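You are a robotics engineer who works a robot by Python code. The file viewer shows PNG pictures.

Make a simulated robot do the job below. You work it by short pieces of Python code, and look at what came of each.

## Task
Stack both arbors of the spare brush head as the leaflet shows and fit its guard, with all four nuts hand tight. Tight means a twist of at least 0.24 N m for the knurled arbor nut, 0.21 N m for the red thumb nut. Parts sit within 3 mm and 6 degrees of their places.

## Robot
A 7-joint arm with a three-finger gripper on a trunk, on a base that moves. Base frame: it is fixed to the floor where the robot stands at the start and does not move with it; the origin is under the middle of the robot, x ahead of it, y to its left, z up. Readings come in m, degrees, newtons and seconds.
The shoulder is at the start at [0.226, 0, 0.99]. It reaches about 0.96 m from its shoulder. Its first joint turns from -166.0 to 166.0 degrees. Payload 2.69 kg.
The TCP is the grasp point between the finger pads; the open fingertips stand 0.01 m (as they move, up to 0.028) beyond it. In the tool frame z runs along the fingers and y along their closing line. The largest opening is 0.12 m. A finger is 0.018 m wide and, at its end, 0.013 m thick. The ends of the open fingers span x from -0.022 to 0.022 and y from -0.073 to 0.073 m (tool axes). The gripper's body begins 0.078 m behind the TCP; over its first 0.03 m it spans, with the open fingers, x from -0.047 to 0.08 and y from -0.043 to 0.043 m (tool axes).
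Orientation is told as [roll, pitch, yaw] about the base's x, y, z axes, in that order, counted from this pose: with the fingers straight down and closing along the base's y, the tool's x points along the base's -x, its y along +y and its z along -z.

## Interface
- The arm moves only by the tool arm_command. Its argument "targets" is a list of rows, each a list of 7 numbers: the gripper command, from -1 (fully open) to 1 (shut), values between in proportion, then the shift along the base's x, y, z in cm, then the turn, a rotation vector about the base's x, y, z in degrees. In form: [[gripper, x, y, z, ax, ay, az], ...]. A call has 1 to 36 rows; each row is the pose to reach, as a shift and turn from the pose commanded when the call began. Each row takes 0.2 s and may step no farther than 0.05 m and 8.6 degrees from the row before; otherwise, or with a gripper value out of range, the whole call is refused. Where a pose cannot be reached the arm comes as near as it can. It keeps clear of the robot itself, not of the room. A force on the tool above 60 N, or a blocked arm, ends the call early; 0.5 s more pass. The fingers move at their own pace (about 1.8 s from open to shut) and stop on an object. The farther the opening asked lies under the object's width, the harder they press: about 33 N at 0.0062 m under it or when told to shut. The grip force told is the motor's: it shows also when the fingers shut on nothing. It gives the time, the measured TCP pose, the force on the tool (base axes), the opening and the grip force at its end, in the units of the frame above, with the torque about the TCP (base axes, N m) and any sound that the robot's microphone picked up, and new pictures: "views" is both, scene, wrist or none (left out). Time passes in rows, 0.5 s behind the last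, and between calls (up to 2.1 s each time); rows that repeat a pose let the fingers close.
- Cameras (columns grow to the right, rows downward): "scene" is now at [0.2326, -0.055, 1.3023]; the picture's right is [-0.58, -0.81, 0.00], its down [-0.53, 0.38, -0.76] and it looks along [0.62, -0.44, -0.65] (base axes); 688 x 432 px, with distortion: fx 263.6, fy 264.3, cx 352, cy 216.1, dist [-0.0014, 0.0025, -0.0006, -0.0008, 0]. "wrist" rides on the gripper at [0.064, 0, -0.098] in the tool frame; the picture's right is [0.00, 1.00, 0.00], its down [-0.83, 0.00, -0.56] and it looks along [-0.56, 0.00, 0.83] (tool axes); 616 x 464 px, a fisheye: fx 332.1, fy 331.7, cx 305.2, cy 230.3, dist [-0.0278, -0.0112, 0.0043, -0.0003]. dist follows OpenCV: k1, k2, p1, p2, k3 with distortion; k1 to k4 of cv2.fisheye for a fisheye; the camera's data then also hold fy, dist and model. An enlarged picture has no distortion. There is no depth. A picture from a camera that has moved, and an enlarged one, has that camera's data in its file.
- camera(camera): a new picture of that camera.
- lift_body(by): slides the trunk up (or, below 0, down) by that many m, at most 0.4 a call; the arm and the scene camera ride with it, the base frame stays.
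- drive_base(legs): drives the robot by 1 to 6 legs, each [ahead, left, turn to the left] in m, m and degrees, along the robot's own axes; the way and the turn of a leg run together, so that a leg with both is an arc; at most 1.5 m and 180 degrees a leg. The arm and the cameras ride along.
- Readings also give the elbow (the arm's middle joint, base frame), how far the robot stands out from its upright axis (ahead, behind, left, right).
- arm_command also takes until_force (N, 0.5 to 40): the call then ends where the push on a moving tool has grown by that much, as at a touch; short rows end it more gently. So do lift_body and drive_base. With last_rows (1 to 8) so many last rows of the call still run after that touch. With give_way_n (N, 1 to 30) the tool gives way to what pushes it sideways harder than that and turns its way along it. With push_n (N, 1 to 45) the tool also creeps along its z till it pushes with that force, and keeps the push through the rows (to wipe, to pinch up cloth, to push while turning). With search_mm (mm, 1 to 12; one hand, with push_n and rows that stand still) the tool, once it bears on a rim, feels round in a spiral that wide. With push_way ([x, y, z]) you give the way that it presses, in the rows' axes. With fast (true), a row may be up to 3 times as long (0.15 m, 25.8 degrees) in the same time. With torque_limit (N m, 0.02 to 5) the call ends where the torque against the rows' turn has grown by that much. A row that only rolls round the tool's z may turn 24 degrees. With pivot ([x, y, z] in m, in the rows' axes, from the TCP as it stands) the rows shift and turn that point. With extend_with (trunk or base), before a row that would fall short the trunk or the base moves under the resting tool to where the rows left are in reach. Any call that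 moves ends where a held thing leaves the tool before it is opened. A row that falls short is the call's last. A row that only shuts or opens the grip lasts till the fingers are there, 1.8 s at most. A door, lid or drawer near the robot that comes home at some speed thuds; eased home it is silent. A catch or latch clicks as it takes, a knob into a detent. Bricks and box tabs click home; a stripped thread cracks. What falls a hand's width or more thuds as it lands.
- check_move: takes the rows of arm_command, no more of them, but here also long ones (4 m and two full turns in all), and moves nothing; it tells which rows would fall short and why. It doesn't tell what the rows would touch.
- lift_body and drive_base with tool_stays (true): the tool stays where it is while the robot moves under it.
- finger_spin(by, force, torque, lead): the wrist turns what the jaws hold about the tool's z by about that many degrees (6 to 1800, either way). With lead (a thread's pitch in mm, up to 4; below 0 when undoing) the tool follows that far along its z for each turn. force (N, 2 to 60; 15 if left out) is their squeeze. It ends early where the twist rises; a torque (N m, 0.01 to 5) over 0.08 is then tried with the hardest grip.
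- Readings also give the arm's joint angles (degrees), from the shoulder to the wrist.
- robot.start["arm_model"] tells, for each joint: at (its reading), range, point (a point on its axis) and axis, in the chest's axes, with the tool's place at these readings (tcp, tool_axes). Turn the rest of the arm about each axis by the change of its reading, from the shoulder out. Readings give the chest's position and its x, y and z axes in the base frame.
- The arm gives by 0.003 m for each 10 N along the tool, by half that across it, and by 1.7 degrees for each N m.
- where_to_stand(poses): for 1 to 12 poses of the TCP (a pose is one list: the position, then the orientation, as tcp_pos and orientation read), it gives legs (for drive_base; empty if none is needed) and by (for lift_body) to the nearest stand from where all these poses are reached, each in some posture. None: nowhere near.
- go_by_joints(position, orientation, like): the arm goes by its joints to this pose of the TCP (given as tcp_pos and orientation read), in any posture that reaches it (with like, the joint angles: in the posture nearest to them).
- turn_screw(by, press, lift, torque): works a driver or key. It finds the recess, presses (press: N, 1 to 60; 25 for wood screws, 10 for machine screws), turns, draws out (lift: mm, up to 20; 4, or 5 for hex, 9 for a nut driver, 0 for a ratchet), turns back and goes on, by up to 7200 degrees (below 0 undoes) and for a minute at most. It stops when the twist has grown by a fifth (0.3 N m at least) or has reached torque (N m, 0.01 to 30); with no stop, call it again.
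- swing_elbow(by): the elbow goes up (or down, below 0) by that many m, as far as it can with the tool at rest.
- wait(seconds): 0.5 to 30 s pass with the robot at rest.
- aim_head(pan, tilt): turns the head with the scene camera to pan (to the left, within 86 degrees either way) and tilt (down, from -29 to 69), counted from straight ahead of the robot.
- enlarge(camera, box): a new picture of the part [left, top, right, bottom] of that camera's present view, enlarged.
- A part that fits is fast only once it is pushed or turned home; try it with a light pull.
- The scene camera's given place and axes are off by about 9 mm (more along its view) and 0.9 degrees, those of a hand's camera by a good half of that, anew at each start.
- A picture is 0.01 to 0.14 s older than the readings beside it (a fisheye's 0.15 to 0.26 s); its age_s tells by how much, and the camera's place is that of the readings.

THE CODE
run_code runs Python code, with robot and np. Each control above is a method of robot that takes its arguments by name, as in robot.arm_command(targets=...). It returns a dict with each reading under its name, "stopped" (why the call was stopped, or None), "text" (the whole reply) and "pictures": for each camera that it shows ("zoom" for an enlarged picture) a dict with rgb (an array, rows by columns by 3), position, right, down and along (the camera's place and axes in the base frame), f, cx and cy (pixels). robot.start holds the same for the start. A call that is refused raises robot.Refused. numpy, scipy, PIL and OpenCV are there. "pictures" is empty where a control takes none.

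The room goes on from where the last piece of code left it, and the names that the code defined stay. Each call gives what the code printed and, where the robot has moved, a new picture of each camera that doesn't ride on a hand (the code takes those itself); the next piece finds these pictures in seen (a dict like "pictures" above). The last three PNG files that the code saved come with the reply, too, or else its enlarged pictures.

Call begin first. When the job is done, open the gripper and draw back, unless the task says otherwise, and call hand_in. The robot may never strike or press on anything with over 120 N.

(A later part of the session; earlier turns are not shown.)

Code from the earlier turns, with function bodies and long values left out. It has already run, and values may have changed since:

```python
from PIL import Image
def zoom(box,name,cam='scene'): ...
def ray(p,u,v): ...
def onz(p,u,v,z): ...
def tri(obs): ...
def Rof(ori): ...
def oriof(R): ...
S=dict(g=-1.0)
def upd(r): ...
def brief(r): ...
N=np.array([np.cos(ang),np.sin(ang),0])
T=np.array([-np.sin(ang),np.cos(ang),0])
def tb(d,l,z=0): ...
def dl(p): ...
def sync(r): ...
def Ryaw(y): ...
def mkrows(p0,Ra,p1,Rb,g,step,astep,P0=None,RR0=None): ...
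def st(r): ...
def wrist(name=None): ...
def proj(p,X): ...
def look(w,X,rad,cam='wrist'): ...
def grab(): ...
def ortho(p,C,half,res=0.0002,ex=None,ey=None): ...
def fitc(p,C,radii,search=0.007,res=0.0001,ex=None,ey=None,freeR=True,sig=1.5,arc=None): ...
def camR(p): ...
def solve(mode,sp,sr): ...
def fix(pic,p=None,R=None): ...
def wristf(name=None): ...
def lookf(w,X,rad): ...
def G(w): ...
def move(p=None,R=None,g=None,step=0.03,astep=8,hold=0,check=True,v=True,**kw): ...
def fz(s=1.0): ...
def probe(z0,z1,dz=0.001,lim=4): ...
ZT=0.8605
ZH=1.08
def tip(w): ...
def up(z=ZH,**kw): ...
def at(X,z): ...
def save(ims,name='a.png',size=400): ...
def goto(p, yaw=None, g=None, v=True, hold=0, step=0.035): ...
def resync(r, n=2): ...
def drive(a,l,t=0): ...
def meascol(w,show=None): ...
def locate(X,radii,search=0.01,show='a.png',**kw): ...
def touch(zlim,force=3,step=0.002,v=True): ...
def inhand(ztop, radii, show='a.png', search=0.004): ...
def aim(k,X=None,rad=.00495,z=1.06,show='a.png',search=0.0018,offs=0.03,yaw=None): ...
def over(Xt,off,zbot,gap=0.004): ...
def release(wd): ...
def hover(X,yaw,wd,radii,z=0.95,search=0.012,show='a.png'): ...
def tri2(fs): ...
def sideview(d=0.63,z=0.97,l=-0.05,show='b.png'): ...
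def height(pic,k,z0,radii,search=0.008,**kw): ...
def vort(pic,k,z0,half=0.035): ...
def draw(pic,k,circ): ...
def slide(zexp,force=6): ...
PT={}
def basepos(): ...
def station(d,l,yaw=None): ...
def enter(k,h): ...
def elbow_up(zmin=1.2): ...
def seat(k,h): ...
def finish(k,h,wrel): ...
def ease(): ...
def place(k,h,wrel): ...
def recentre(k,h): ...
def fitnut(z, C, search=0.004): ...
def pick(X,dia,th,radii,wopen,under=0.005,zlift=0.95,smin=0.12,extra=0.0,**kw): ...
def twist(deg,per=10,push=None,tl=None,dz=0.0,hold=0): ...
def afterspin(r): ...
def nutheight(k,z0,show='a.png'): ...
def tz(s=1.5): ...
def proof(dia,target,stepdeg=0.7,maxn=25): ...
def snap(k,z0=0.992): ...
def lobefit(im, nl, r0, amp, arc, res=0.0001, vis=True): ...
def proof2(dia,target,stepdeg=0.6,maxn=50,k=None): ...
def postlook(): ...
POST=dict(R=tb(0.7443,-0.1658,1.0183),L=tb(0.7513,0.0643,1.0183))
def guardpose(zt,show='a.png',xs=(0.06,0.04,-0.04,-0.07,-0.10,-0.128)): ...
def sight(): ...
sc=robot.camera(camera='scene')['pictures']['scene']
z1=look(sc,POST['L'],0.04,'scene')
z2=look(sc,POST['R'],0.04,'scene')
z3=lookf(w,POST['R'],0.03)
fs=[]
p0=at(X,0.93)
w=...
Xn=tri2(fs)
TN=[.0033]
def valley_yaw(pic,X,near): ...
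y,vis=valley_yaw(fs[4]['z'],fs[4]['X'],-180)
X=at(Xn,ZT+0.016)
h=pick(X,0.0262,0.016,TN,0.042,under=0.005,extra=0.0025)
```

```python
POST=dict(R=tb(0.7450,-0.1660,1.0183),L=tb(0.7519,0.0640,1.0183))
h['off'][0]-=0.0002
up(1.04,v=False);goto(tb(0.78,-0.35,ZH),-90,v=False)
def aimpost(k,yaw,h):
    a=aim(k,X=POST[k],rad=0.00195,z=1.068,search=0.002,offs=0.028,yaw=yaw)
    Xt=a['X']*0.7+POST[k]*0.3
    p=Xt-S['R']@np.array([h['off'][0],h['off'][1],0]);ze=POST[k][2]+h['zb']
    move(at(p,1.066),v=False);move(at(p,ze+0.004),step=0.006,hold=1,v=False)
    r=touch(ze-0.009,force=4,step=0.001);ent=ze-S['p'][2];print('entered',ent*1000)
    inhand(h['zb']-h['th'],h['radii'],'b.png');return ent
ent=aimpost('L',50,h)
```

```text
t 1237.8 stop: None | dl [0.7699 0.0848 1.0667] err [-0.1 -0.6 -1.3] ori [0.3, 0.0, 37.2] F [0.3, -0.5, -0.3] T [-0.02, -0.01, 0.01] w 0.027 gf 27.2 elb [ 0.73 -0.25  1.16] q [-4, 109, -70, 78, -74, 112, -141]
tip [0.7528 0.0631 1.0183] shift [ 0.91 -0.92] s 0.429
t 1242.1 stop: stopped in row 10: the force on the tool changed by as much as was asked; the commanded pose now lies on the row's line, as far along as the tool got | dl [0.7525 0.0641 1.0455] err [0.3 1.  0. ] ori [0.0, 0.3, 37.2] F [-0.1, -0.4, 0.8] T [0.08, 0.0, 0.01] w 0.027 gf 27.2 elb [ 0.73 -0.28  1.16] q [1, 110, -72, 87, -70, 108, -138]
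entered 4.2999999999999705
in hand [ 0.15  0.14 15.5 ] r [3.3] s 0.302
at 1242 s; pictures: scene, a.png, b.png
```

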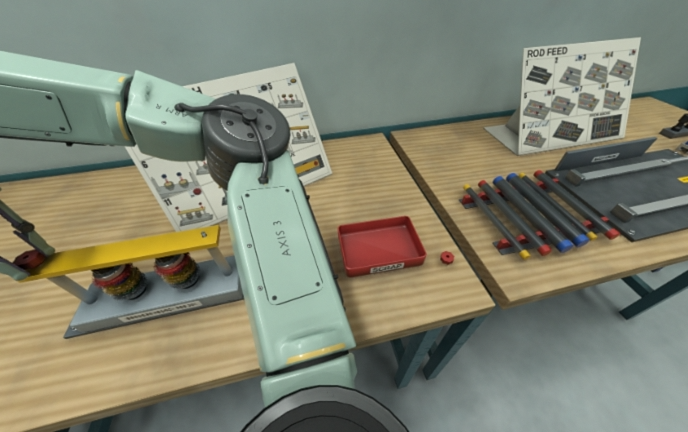

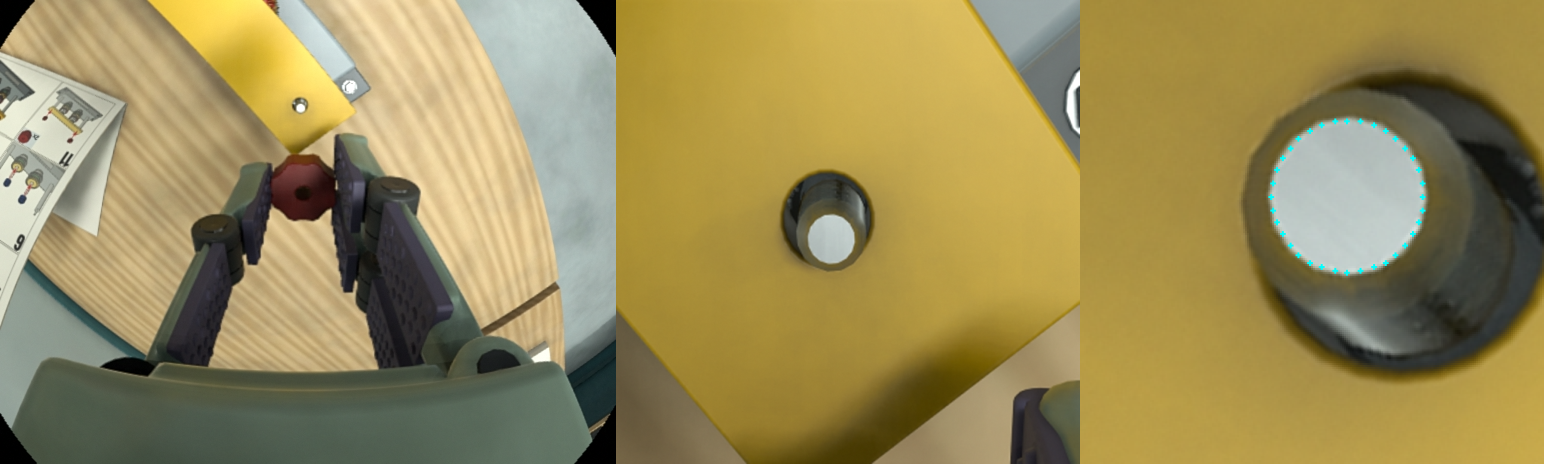

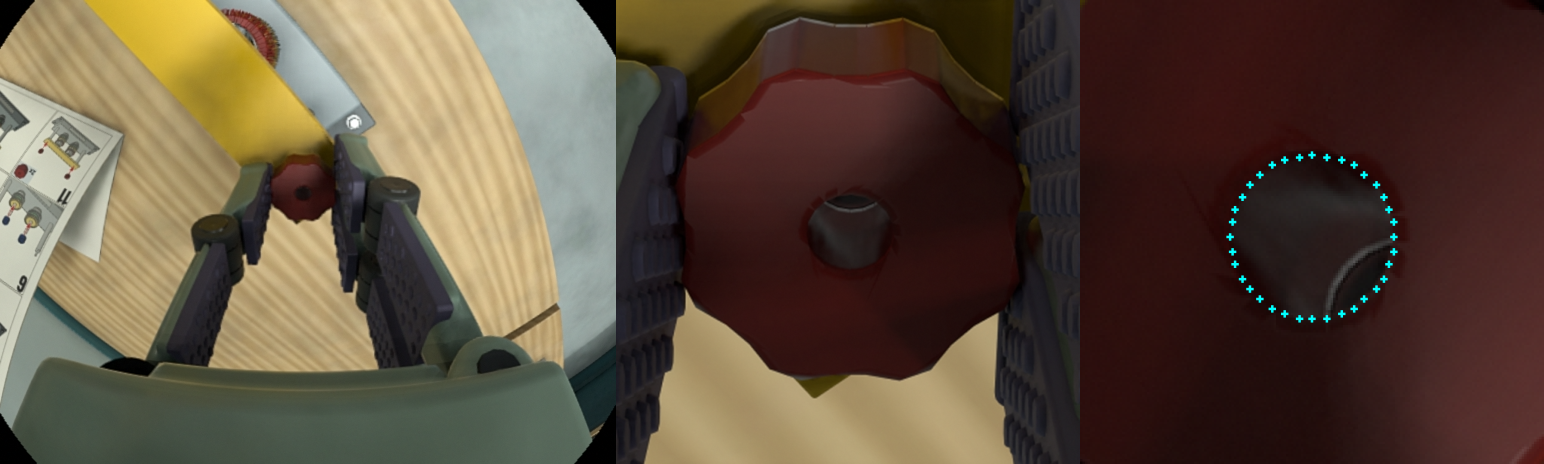

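```python
def start_thread():
    for d in (90,90,100):
        r=twist(d,push=3,tl=0.15)
        if r['stopped']: raise RuntimeError('twist stop')
    Fm,_=fz(1.0);print('F',Fm)
    move(S['p']+np.array([Fm[0]*0.00015,Fm[1]*0.00015,max(Fm[2],0)*0.0003+0.0003]),hold=4)
start_thread()
S['q7ref']=S['r']['joint angles'][6]+(S['yaw']+91.7)
def spin(by,lead,torque=None):
    kw=dict(by=by,lead=lead,force=15)
    if torque:kw['torque']=torque
    r=robot.finger_spin(**kw);afterspin(r);st(r);print('rolled',r.get('fingers rolled'),'strokes',r.get('strokes'))
    if any(k in r['text'] for k in('sound','crack')):print(r['text'])
    return r
def tnview(k,show='a.png'):
    sc=robot.camera(camera='scene')['pictures']['scene'];z1=look(sc,POST[k],0.03,'scene')
    w=wristf();z=lookf(w,at(POST[k],1.022),0.026);save([w['rgb'],z['rgb']]+([z1['rgb']] if z1 else []),show,440)
r=spin(540,1.0);tnview('L')
```

```text
t 1244.3 stop: None | dl [0.7523 0.0639 1.0452] err [-0.   0.9  0. ] ori [0.1, 0.3, -52.8] F [1.7, 0.7, 2.6] T [-0.04, 0.05, 0.01] w 0.027 gf 26.8 elb [ 0.71 -0.29  1.21] q [4, 119, -81, 88, -61, 99, -52]
t 1246.6 stop: None | dl [0.7522 0.0644 1.045 ] err [-0.   1.4  0. ] ori [0.3, 0.3, -142.9] F [-2.9, 2.2, 2.4] T [-0.01, 0.0, 0.04] w 0.027 gf 26.8 elb [ 0.69 -0.29  1.23] q [4, 125, -87, 88, -55, 94, 36]
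t 1249.0 stop: None | dl [0.751  0.0642 1.0447] err [-1.2  1.4  0. ] ori [0.3, 0.0, 117.3] F [1.1, 3.6, -0.2] T [-0.01, 0.03, 0.04] w 0.027 gf 27.2 elb [ 0.69 -0.29  1.24] q [4, 125, -87, 87, -55, 94, 135]
F [1.5 4.1 1.1]
t 1251.0 stop: None | dl [0.751  0.0642 1.0447] err [-1.4  0.8 -0.6] ori [0.3, 0.2, 117.6] F [1.5, 1.9, 0.2] T [-0.03, 0.16, -0.01] w 0.027 gf 27.3 elb [ 0.7  -0.29  1.22] q [4, 122, -84, 87, -57, 96, 136]
t 1286.1 stop: None | dl [0.7514 0.0644 1.0442] err [0. 0. 0.] ori [0.5, -0.2, 117.2] F [-0.5, 0.6, 0.4] T [-0.02, 0.01, -0.01] w 0.041 gf 0.1 elb [ 0.7  -0.29  1.23] q [4, 124, -86, 87, -56, 95, 136]
rolled 540.0 strokes 4
at 1286 s; pictures: scene, a.png
```

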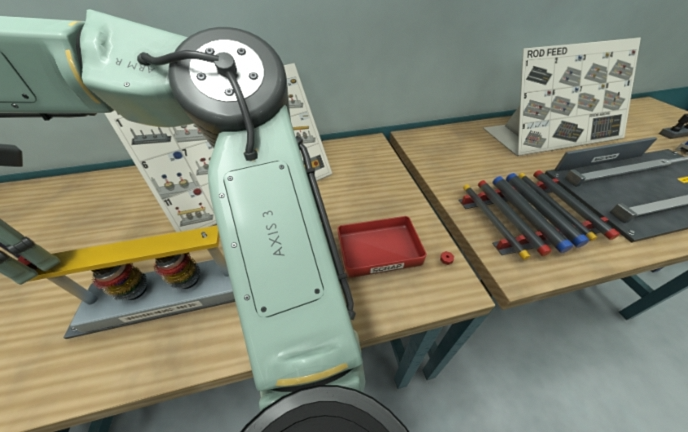

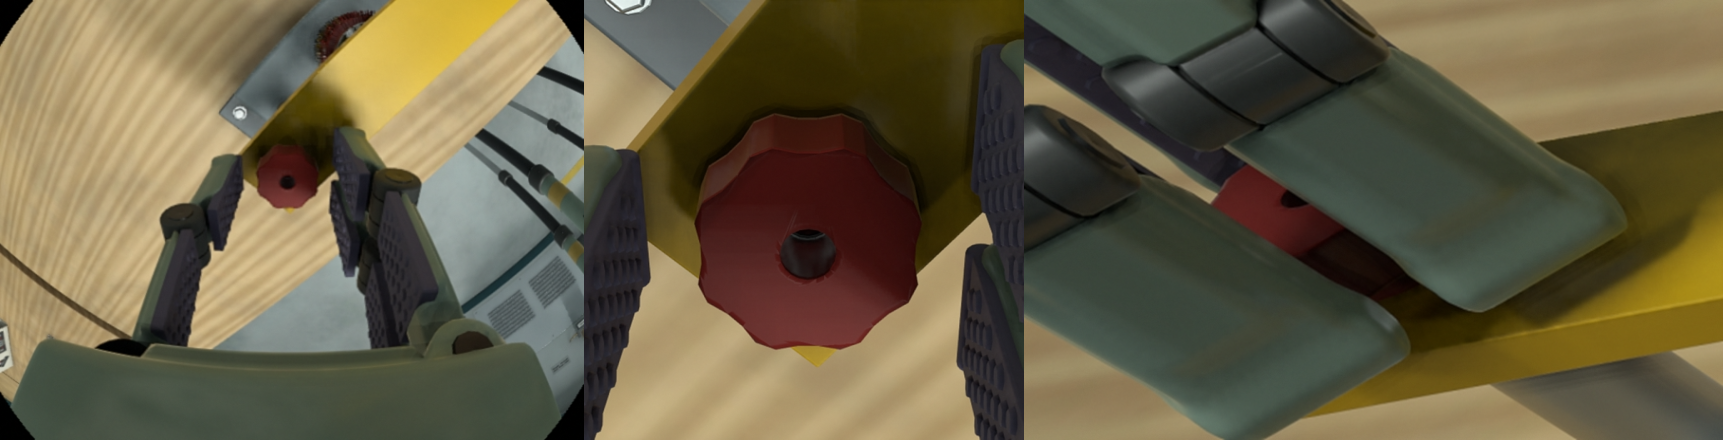

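```python
move(None,Ryaw(S['yaw']),v=False)
for i in range(3):
    r=spin(540,1.0,0.30)
    if r['stopped'] or r['fingers rolled']<530: break
tnview('L')
```

```text
t 1321.9 stop: None | dl [0.7511 0.0628 1.0433] err [0. 0. 0.] ori [0.6, -0.1, 117.4] F [-0.5, -0.1, -0.3] T [-0.03, 0.01, -0.03] w 0.041 gf 0.1 elb [ 0.7  -0.29  1.23] q [4, 124, -86, 87, -56, 95, 136]
rolled 540.0 strokes 4
t 1344.5 stop: the twist at the wrist rose to the torque asked for | dl [0.7511 0.063  1.0436] err [0. 0. 0.] ori [0.0, -0.6, -171.3] F [0.6, 0.5, -0.2] T [0.01, -0.01, 0.03] w 0.041 gf 0.0 elb [ 0.72 -0.28  1.2 ] q [3, 117, -80, 87, -62, 100, 67]
rolled 116.0 strokes 3
at 1345 s; pictures: scene, a.png
```

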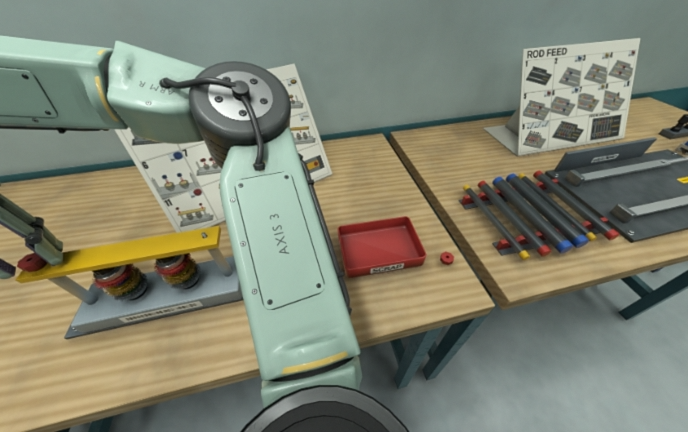

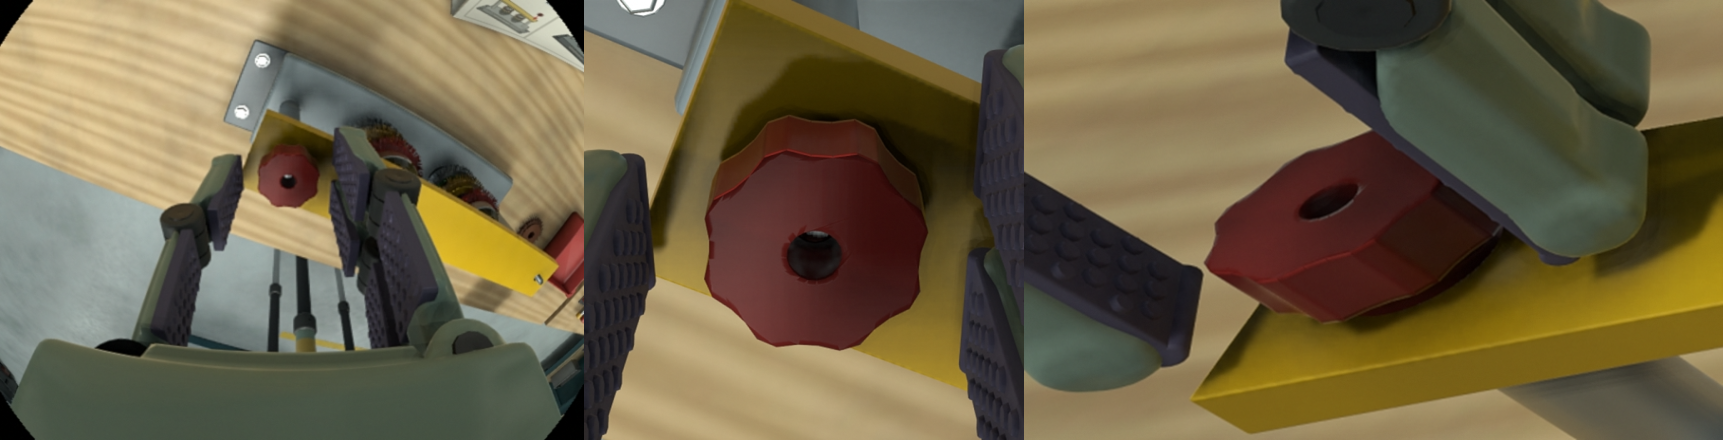

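```python
def tnangle(k):
    w=wristf();C=at(POST[k],1.0263);b=lookf(w,C,0.024);o=ortho(b,C,0.02,0.0001)
    d=(C-w['position']);a=np.degrees(np.arctan2(-(d@N),-(d@T)))
    v,s,vis=lobefit(o,8,0.0133,0.0006,(a-85,a+85));print('phase',v[2]%45,'ctr',v[:2],'r',v[3:],s);return vis
move(None,Ryaw(S['yaw']),v=False)
v0=tnangle('L')
proof2(0.027,0.27,stepdeg=0.3,maxn=40)
v1=tnangle('L');save([v0,v1],'a.png',500)
```

```text
phase 4.836224206146921 ctr [215.0029 206.5488] r [134.4415   6.1653] 0.6382321119308472
[0.16, 0.11, 0.08, 0.11, 0.07, 0.12, 0.12, 0.11, 0.11, 0.07, 0.11, 0.1, 0.08, 0.14, 0.11, 0.06, 0.11, 0.09, 0.08, 0.11, 0.07, 0.09, 0.1, 0.11, 0.11, 0.06, 0.09, 0.15, 0.1, 0.1, 0.1, 0.1, 0.05, 0.11, 0.13, 0.15, 0.14, 0.09, 0.1, 0.05] deg 12.0 [0.1, 0.1, 0.9] 0.0265
phase 12.749564452492356 ctr [214.8296 209.1073] r [134.4472   6.1874] 0.6499865651130676
at 1407 s; pictures: scene, a.png
```

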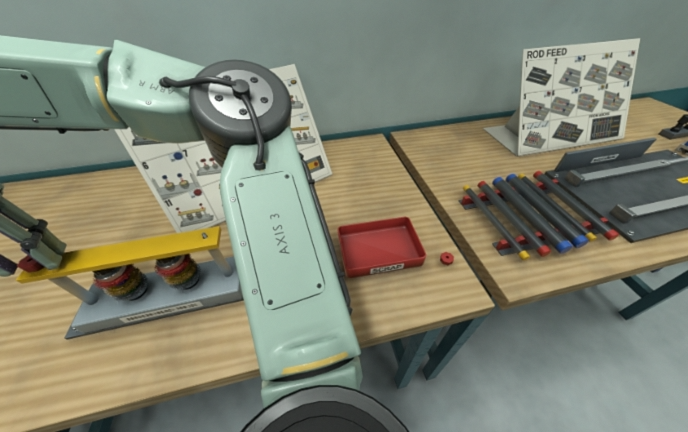

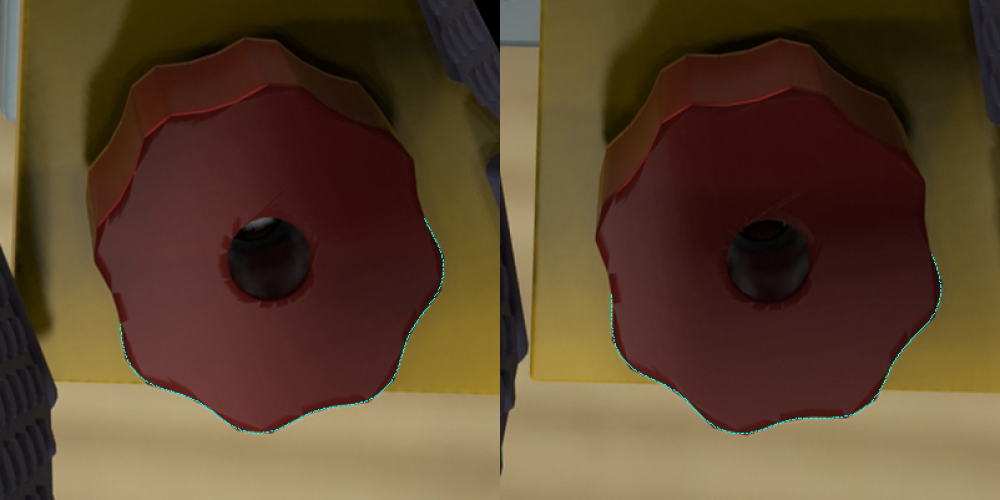

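```python
proof2(0.027,0.28,stepdeg=0.6,maxn=60)
v2=tnangle('L');save([v2],'a.png',500)
```

```text
[0.18, 0.1, 0.1, 0.11, 0.17, 0.11, 0.09, 0.17, 0.14, 0.13, 0.09, 0.12, 0.17, 0.18, 0.09, 0.14, 0.1, 0.12, 0.11, 0.12, 0.1, 0.11, 0.17, 0.12, 0.15, 0.14, 0.14, 0.09, 0.11, 0.14, 0.13, 0.13, 0.2, 0.14, 0.17, 0.13, 0.11, 0.08, 0.11, 0.11, 0.1, 0.14, 0.09, 0.14, 0.1, 0.12, 0.11, 0.09, 0.12, 0.1, 0.14, 0.06, 0.1, 0.14, 0.13, 0.14, 0.14, 0.11, 0.14, 0.13] deg 36.0 [0.5, 0.3, -0.5] 0.0269
phase 35.498609967814794 ctr [211.7128 209.9873] r [134.485    6.1959] 0.6334693431854248
at 1515 s; pictures: scene, a.png
```

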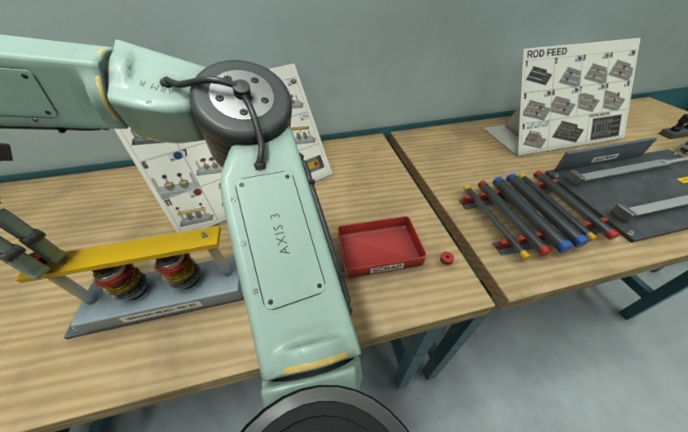

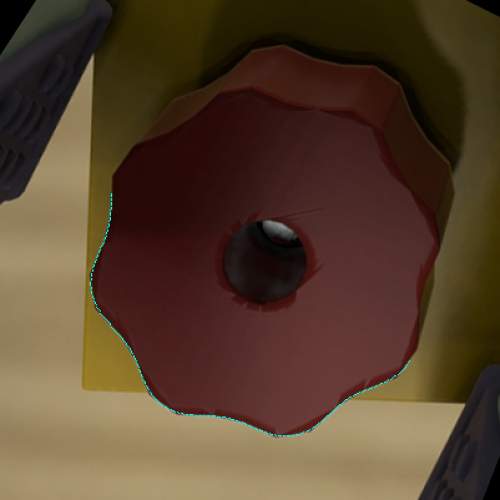

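```python
print(S['yaw'],S['r']['orientation'],S['r']['joint angles'])
def tnphase(k):
    w=wristf();C=at(POST[k],1.0263);b=lookf(w,C,0.024);o=ortho(b,C,0.02,0.0001)
    d=(C-w['position']);a=np.degrees(np.arctan2(-(d@N),-(d@T)))
    v,s,vis=lobefit(o,8,0.0133,0.0006,(a-60,a+60));return v[2]%45,b
ph,_=tnphase('L');y=-(ph+22.5);y+=45*np.round((-150-y)/45);print(ph,y)
goto(S['p'],y,hold=1)
move(g=G(0.031),v=False);r=move(g=G(0.018),hold=3)
ims=[]
for i in range(10):
    ph,b=tnphase('L');t,r=tz(1.0);print(i,'yaw',round(S['yaw'],1),'read',r['orientation'][2],'nut',round(ph,2),'rel',round((ph+22.5+S['yaw']+22.5)%45-22.5,2),'T',round(t,3),'w',r['width'],r['grip_force'],r['force'])
    if i in(0,9):ims.append(b['rgb'])
    if t>0.28:break
    S['yaw']-=1.0;move(None,Ryaw(S['yaw']),v=False,check=False)
save(ims+[b['rgb']],'a.png',500)
```

```text
-206.70000000000013 [0.1, 0.0, 140.7] [3.4, 117.5, -79.9, 87.6, -62.4, 100.2, 115.5]
35.39546778088456 -147.89546778088456
t 1517.0 stop: None | dl [0.7518 0.0645 1.0457] err [1.1 1.3 2.1] ori [0.0, 0.0, -160.8] F [-0.3, 0.8, -1.2] T [-0.01, -0.01, 0.03] w 0.0422 gf 0.1 elb [ 0.73 -0.28  1.17] q [2, 112, -74, 88, -68, 106, 60]
t 1519.1 stop: None | dl [0.7517 0.0631 1.0438] err [0.7 0.  0.2] ori [0.0, 0.1, -160.5] F [0.2, -0.1, 0.0] T [-0.01, -0.03, 0.06] w 0.0268 gf 27.6 elb [ 0.73 -0.28  1.17] q [2, 112, -74, 88, -68, 106, 60]
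0 yaw -147.9 read -160.6 nut 35.23 rel -0.17 T 0.055 w 0.0268 26.7 [-0.6, 0.4, -0.3]
1 yaw -148.9 read -161.3 nut 36.22 rel -0.17 T 0.125 w 0.0268 26.5 [-1.5, 0.0, 0.7]
2 yaw -149.9 read -162.4 nut 36.53 rel -0.86 T 0.19 w 0.0268 26.9 [-2.5, -3.2, -0.2]
3 yaw -150.9 read -163.2 nut 37.25 rel -1.15 T 0.175 w 0.0268 26.3 [0.0, -1.1, -0.1]
4 yaw -151.9 read -164.2 nut 37.91 rel -1.49 T 0.185 w 0.0268 26.3 [0.4, 0.0, -0.1]
5 yaw -152.9 read -165.3 nut 38.67 rel -1.73 T 0.205 w 0.0268 26.9 [0.6, -0.3, 0.4]
6 yaw -153.9 read -166.3 nut 39.4 rel -2.0 T 0.17 w 0.0268 26.6 [2.0, -1.4, -0.8]
7 yaw -154.9 read -167.3 nut 40.04 rel -2.36 T 0.21 w 0.0268 27.6 [4.1, -0.2, -0.2]
8 yaw -155.9 read -168.2 nut 40.85 rel -2.54 T 0.175 w 0.0273 27.4 [1.0, 0.2, 0.5]
9 yaw -156.9 read -169.3 nut 41.55 rel -2.84 T 0.14 w 0.0268 26.7 [0.1, 0.1, 0.3]
at 1534 s; pictures: scene, a.png
```

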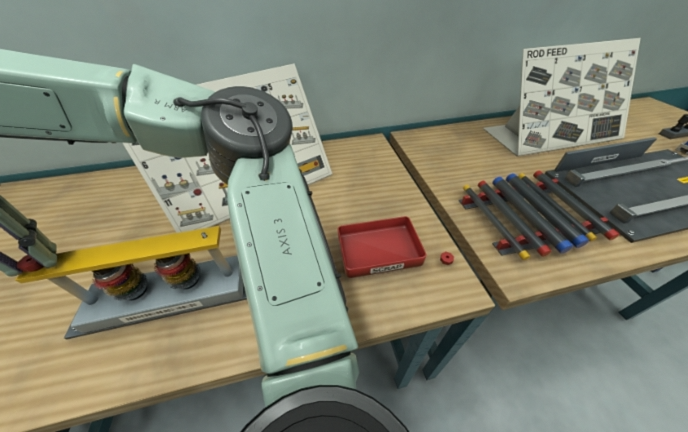

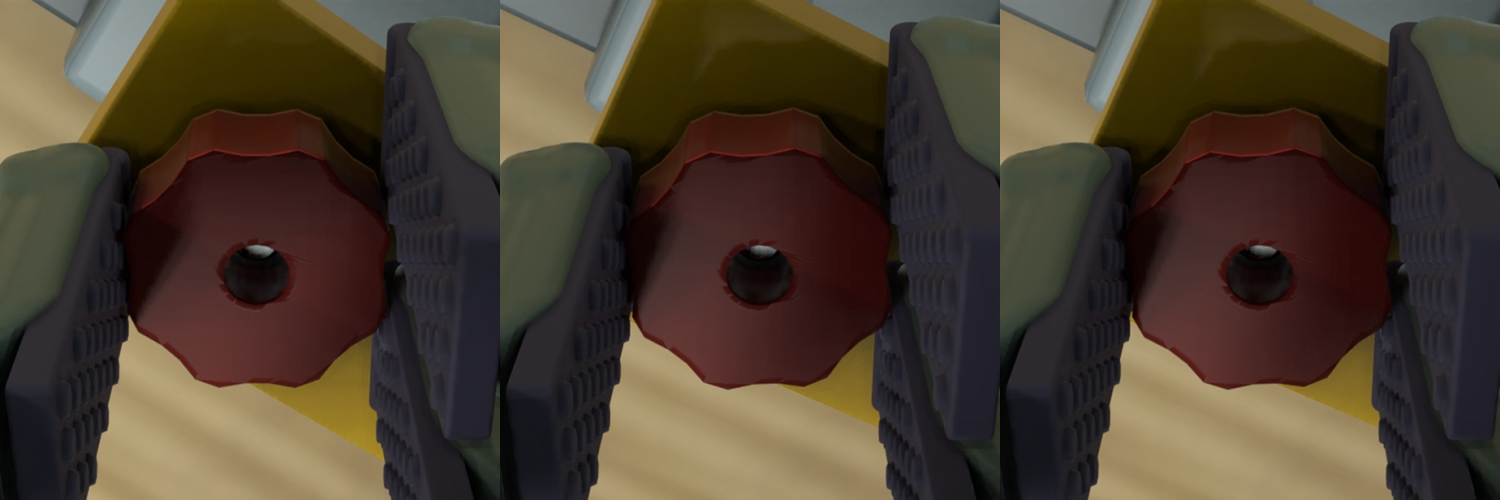

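```python
def square(k,near):
    move(g=G(0.040),hold=1,v=False)
    ph,_=tnphase(k);y=-(ph+22.5);y+=45*np.round((near-y)/45)
    goto(S['p'],y,hold=1,v=False);move(g=G(0.031),v=False);r=move(g=1.0,hold=4)
def track(k,n,step=1.0,target=0.28):
    for i in range(n):
        S['yaw']-=step;r0=move(None,Ryaw(S['yaw']),v=False,check=False)
        ts=[robot.wait(seconds=0.5)['wrist_torque'][2] for _ in range(4)]
        ph,b=tnphase(k);print(i,'yaw',round(S['yaw'],1),'nut',round(ph,2),'rel',round((ph+22.5+S['yaw']+22.5)%45-22.5,2),'T',r0['wrist_torque'][2],ts,round(np.mean(ts),3),'w',r0['width'],r0['grip_force'],r0['force'])
        if any(k_ in r0['text'] for k_ in('sound','crack')):print(r0['text']);break
        if np.mean(ts)>target:break
square('L',-150);track('L',12)
```

```text
t 1537.1 stop: None | dl [0.7516 0.063  1.0439] err [ 0.5 -0.1  0.3] ori [-0.1, 0.2, -166.2] F [-0.2, -1.1, -0.2] T [-0.12, -0.02, 0.05] w 0.0266 gf 32.5 elb [ 0.73 -0.28  1.17] q [2, 112, -74, 88, -68, 106, 65]
0 yaw -154.7 nut 42.07 rel -0.09 T 0.28 [0.18, 0.11, 0.07, 0.08] 0.11 w 0.0266 32.7 [0.3, -1.1, -0.2]
1 yaw -155.7 nut 42.71 rel -0.44 T 0.42 [0.24, 0.13, 0.06, 0.05] 0.12 w 0.0266 32.7 [0.6, -0.3, 0.3]
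2 yaw -156.7 nut 43.41 rel -0.75 T 0.4 [0.14, 0.17, 0.09, 0.06] 0.115 w 0.0266 32.7 [0.5, 0.1, 0.2]
3 yaw -157.7 nut 44.15 rel -1.0 T 0.41 [0.23, 0.12, 0.1, 0.1] 0.137 w 0.0266 32.9 [1.1, 0.4, 0.7]
4 yaw -158.7 nut 44.96 rel -1.2 T 0.35 [0.22, 0.2, 0.09, 0.1] 0.152 w 0.0266 32.5 [1.1, 0.4, 0.0]
5 yaw -159.7 nut 0.81 rel -1.35 T 0.41 [0.25, 0.14, 0.12, 0.12] 0.158 w 0.0266 33.4 [0.2, -0.1, -0.2]
6 yaw -160.7 nut 1.53 rel -1.62 T 0.42 [0.27, 0.14, 0.1, 0.06] 0.143 w 0.0266 33.0 [1.1, -0.3, 2.1]
7 yaw -161.7 nut 2.3 rel -1.85 T 0.41 [0.23, 0.11, 0.12, 0.11] 0.143 w 0.0266 32.3 [0.6, -0.8, -0.4]
8 yaw -162.7 nut 2.98 rel -2.17 T 0.32 [0.29, 0.21, 0.16, 0.11] 0.192 w 0.0266 32.6 [-0.2, -0.2, 0.3]
9 yaw -163.7 nut 3.81 rel -2.34 T 0.37 [0.2, 0.17, 0.09, 0.14] 0.15 w 0.0266 32.7 [0.6, 0.4, 1.0]
10 yaw -164.7 nut 4.58 rel -2.57 T 0.37 [0.24, 0.18, 0.13, 0.08] 0.158 w 0.0266 32.6 [0.4, 0.0, -0.2]
11 yaw -165.7 nut 5.41 rel -2.74 T 0.34 [0.3, 0.16, 0.14, 0.14] 0.185 w 0.0266 32.7 [0.6, 0.1, 0.1]
at 1567 s; pictures: scene, 2475_zoom.png, 2482_zoom.png, 2489_zoom.png
```

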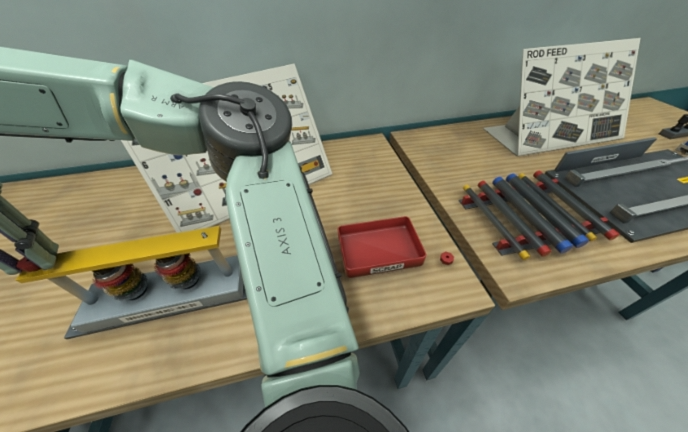

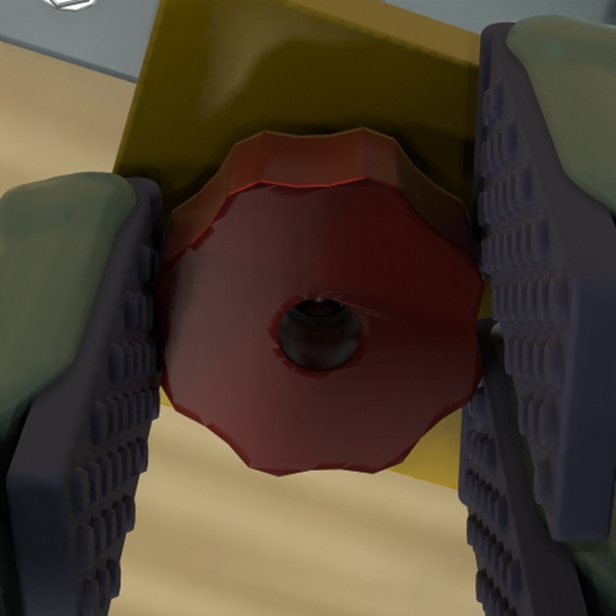

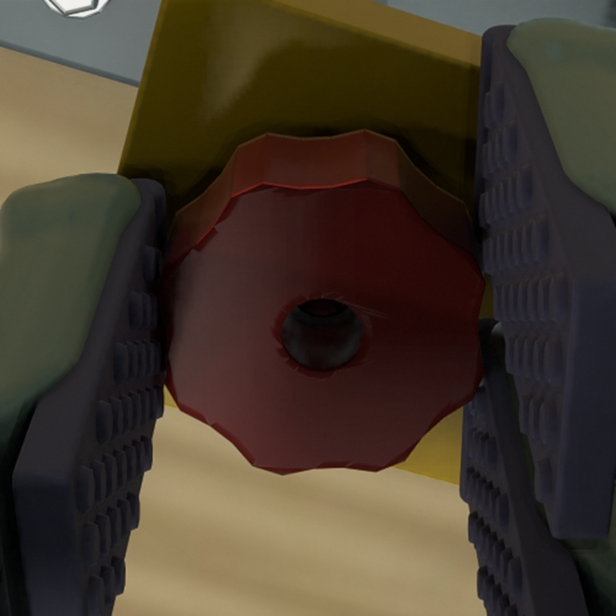

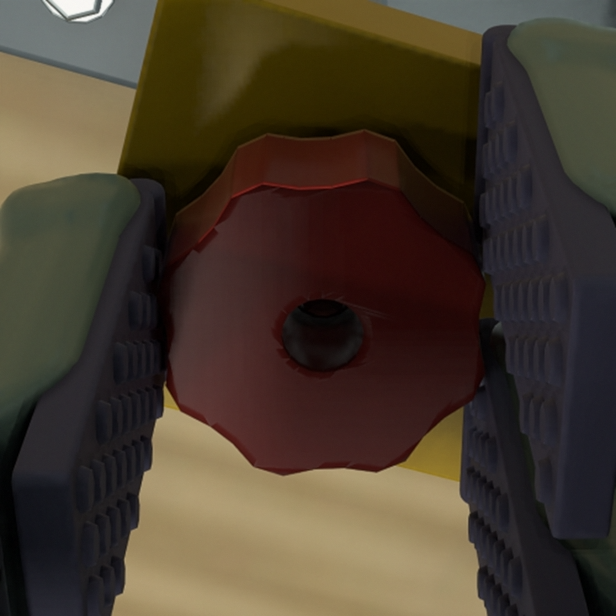

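```python
ph0,_=tnphase('L')
for j in range(4):
    ts=[robot.wait(seconds=0.5)['wrist_torque'][2] for _ in range(8)];ph,_=tnphase('L');print(round(np.mean(ts),3),round(ph,2))
move(g=G(0.041),hold=1,v=False);print(tz(3)[0],tnphase('L')[0])
import os,glob
fl=sorted(glob.glob('*_zoom.png'));print(len(fl),fl[-3:]);im=Image.open(fl[-1]);print(im.info)
tnview('L')
```

```text
0.099 5.49
0.082 5.47
0.091 5.5
0.098 5.61
0.006666666666666667 5.605820093836163
0 []
Traceback (most recent call last):
  File "code116", line 6, in <module>
    fl=sorted(glob.glob('*_zoom.png'));print(len(fl),fl[-3:]);im=Image.open(fl[-1]);print(im.info)
                                                                            ~~^^^^
IndexError: list index out of range
at 1587 s; pictures: scene, 2522_zoom.png, 2532_zoom.png, 2541_zoom.png
```

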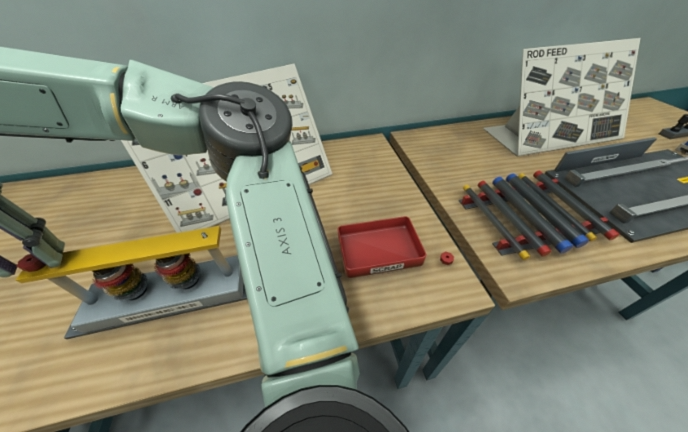

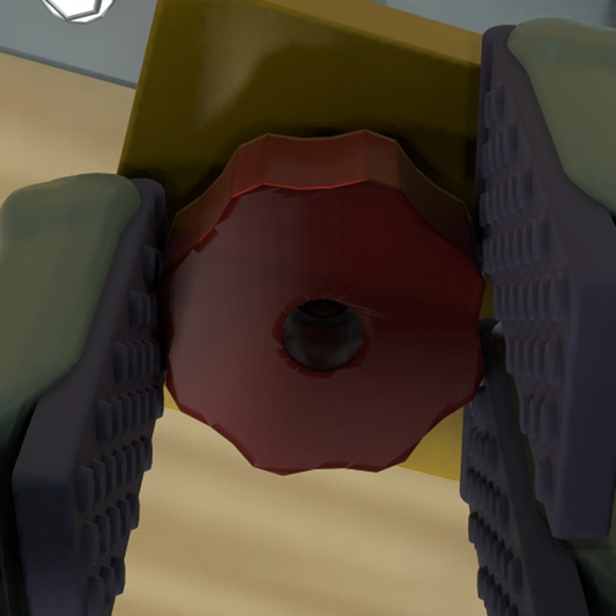

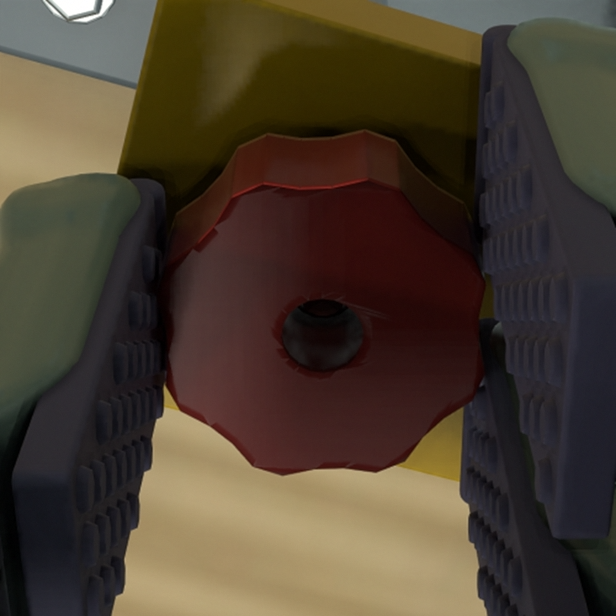

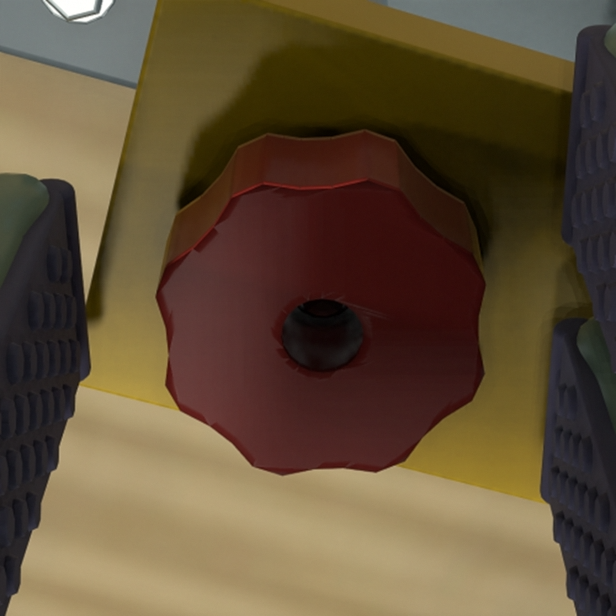

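```python
print(os.listdir('.')[:20])
def grabz(k):
    r=robot.enlarge(camera='wrist',box=[250,135,360,245]);return fix(r['pictures']['zoom'])
def ph_of(b,k):
    C=at(POST[k],1.0263);o=ortho(b,C,0.02,0.0001);d=(C-b['position']);a=np.degrees(np.arctan2(-(d@N),-(d@T)))
    v,s,vis=lobefit(o,8,0.0133,0.0006,(a-60,a+60))
    # guard edge as the fixed reference
    return v[2]%45
square('L',-165)
for rep in range(2):
    b0=grabz('L');S['yaw']-=1.2;r0=move(None,Ryaw(S['yaw']),v=False,check=False);seq=[(r0['wrist_torque'][2],r0['joint angles'][6],grabz('L'))]
    for j in range(5):
        r=robot.wait(seconds=0.5);seq.append((r['wrist_torque'][2],r['joint angles'][6],grabz('L')))
    print([(t,q,round(ph_of(b,'L'),2)) for t,q,b in seq])
save([seq[0][2]['rgb'],seq[-1][2]['rgb']],'a.png',616)
```

```text
['now.json', '.link', '.new', 'a.png', '.mark', 'c.png', '.shown', 'printed.txt', 'pics', 'b.png']
t 1590.9 stop: None | dl [0.7518 0.063  1.0437] err [ 0.7 -0.1  0.1] ori [0.0, 0.0, -175.9] F [0.2, 0.0, 0.5] T [0.04, -0.08, 0.03] w 0.0268 gf 32.6 elb [ 0.73 -0.28  1.17] q [2, 113, -75, 88, -67, 104, 74]
[(0.24, 74.9, np.float64(6.51)), (0.19, 75.1, np.float64(6.16)), (0.14, 75.2, np.float64(6.14)), (0.1, 75.2, np.float64(6.12)), (0.12, 75.3, np.float64(6.11)), (0.08, 75.3, np.float64(6.09))]
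[(0.35, 76.0, np.float64(7.26)), (0.3, 76.3, np.float64(6.69)), (0.13, 76.5, np.float64(6.66)), (0.13, 76.5, np.float64(6.65)), (0.1, 76.5, np.float64(6.65)), (0.08, 76.6, np.float64(6.64))]
at 1597 s; pictures: scene, a.png
```

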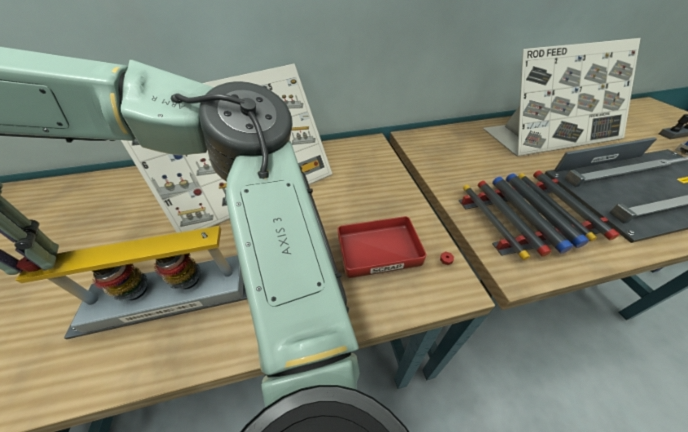

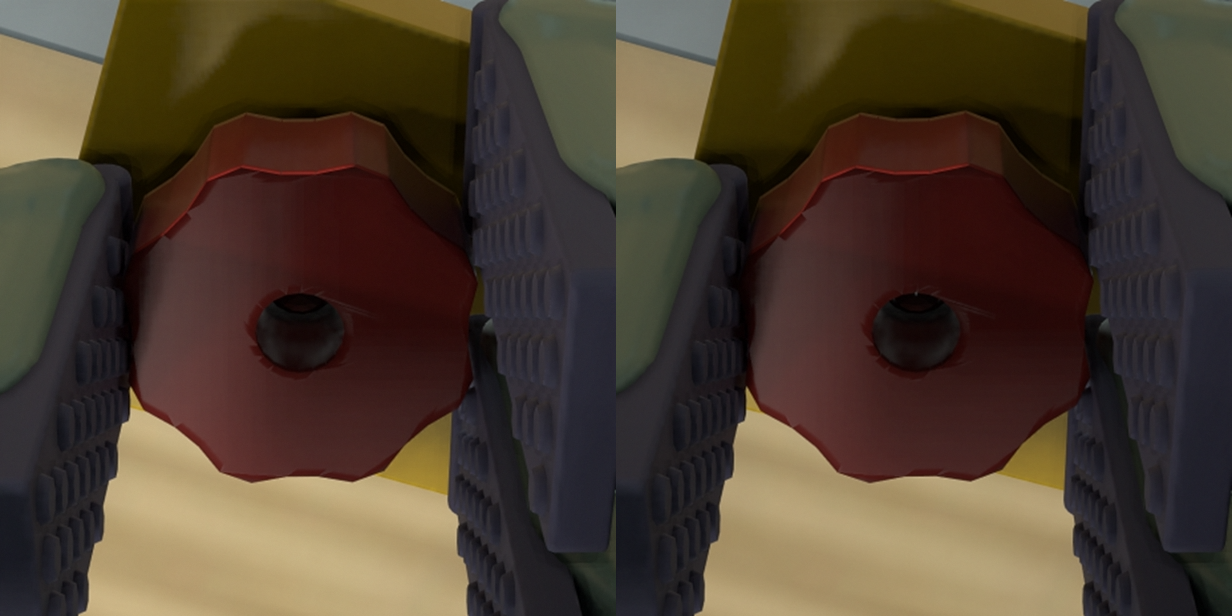

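```python
KN=set(robot.start.keys())|{"joints allow a turn about the tool's z of",'mean force','fingers rolled','strokes'}
def watch(name):
    fn=getattr(robot,name)
    if getattr(fn,'_w',False): return
    def g(*a,**k):
        r=fn(*a,**k)
        for key in r:
            if key not in KN: print('** extra reading',key,r[key])
        return r
    g._w=True
    try:setattr(robot,name,g)
    except Exception as e:print(e)
for n_ in('arm_command','finger_spin','wait','drive_base'):watch(n_)
release(0.042)
goto(tb(0.72,-0.35,ZH),-180,v=False)
X=at(PT['tn2'],ZT+0.016)
goto(at(X,1.04),-180,v=False);up(0.95,v=False)
move(at(X,0.94)+S['R']@np.array([-0.05,0,0]),hold=2)
f=locate(X,TN,0.008,'a.png')
y,vis=valley_yaw(lookf(f['w'],f['X'],0.025),f['X'],-180);save([vis],'c.png')
```

```text
t 1599.4 stop: None | dl [0.7511 0.0639 1.0814] err [0.2 0.9 1.4] ori [-0.1, 0.0, -178.1] F [-0.3, -0.5, 0.4] T [0.01, 0.01, -0.03] w 0.0419 gf 0.0 elb [ 0.72 -0.27  1.19] q [1, 116, -74, 83, -65, 107, 75]
t 1606.2 stop: None | dl [ 0.628  -0.6048  0.9399] err [ 1.3  1.8 -0.1] ori [0.2, 0.2, 167.2] F [-0.7, -0.4, -1.0] T [0.01, 0.02, 0.0] w 0.0419 gf 0.0 elb [ 0.27 -0.63  1.12] q [116, 103, -73, 122, -70, 97, 9]
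found [ 0.6768 -0.606   0.8765] r [3.35] s 0.52 shift [-0.3  0.8]
lobe phase 10.605190232070898 r [13.0565  0.8214] yaw -168.1051902320709
at 1606 s; pictures: scene, a.png, c.png
```

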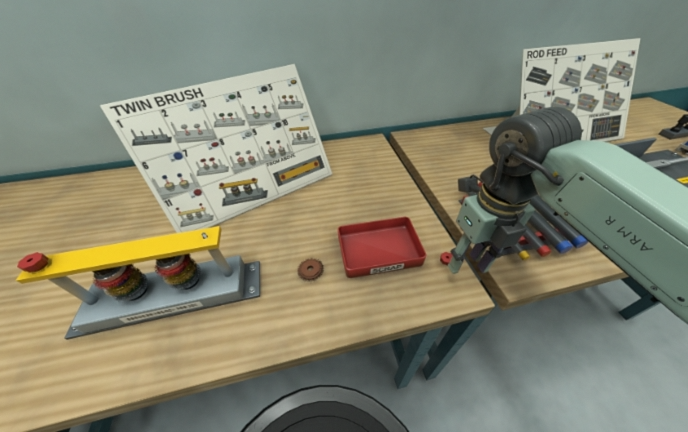

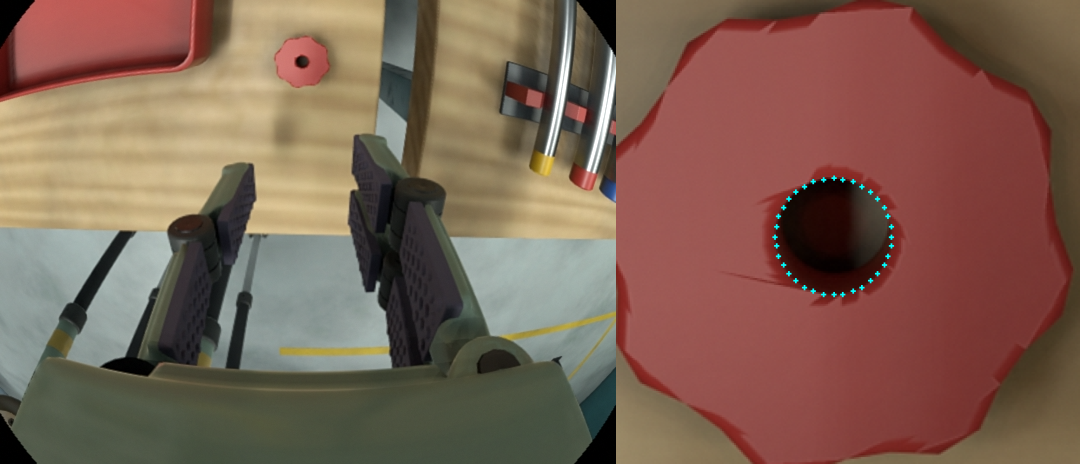

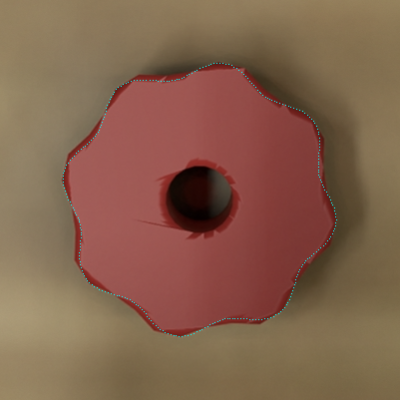

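```python
X=f['X'];up(0.97,v=False);goto(at(X,0.97),y+90,v=False)
h=pick(X,0.0266,0.016,TN,0.042,under=0.005,extra=0.0025)
```

```text
found [ 0.6755 -0.6059  0.8765] r [3.37] s 0.507 shift [-1.3  0.1]
** extra reading stopped in row 13 the force on the tool changed by as much as was asked; the commanded pose now lies on the row's line, as far along as the tool got
t 1615.1 stop: stopped in row 13: the force on the tool changed by as much as was asked; the commanded pose now lies on the row's line, as far along as the tool got | dl [ 0.6772 -0.6051  0.8889] err [1.8 0.3 0. ] ori [0.1, 0.1, -91.1] F [0.8, -0.5, 0.5] T [0.0, 0.01, 0.03] w 0.0419 gf 0.1 elb [ 0.32 -0.65  1.1 ] q [108, 100, -81, 120, -77, 93, -89]
found [ 0.6758 -0.6065  0.8765] r [3.38] s 0.528 shift [ 0.3 -0.6]
t 1617.3 stop: None | dl [ 0.6753 -0.6058  0.8916] err [-0.3  0.8 -0.7] ori [0.2, 0.2, -90.6] F [-0.8, -0.2, 0.1] T [-0.04, -0.02, 0.01] w 0.0263 gf 19.4 elb [ 0.32 -0.65  1.1 ] q [108, 100, -80, 119, -77, 93, -90]
t 1618.9 stop: None | dl [ 0.6761 -0.6063  0.949 ] err [ 0.4  0.1 -1. ] ori [0.2, 0.2, -90.6] F [-0.4, -1.0, 0.1] T [-0.01, 0.0, -0.01] w 0.0263 gf 20.0 elb [ 0.32 -0.64  1.12] q [108, 104, -74, 116, -70, 98, -91]
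in hand [ 0.07  0.23 15.5 ] r [3.39] s 0.483
at 1619 s; pictures: scene, a.png, b.png
```

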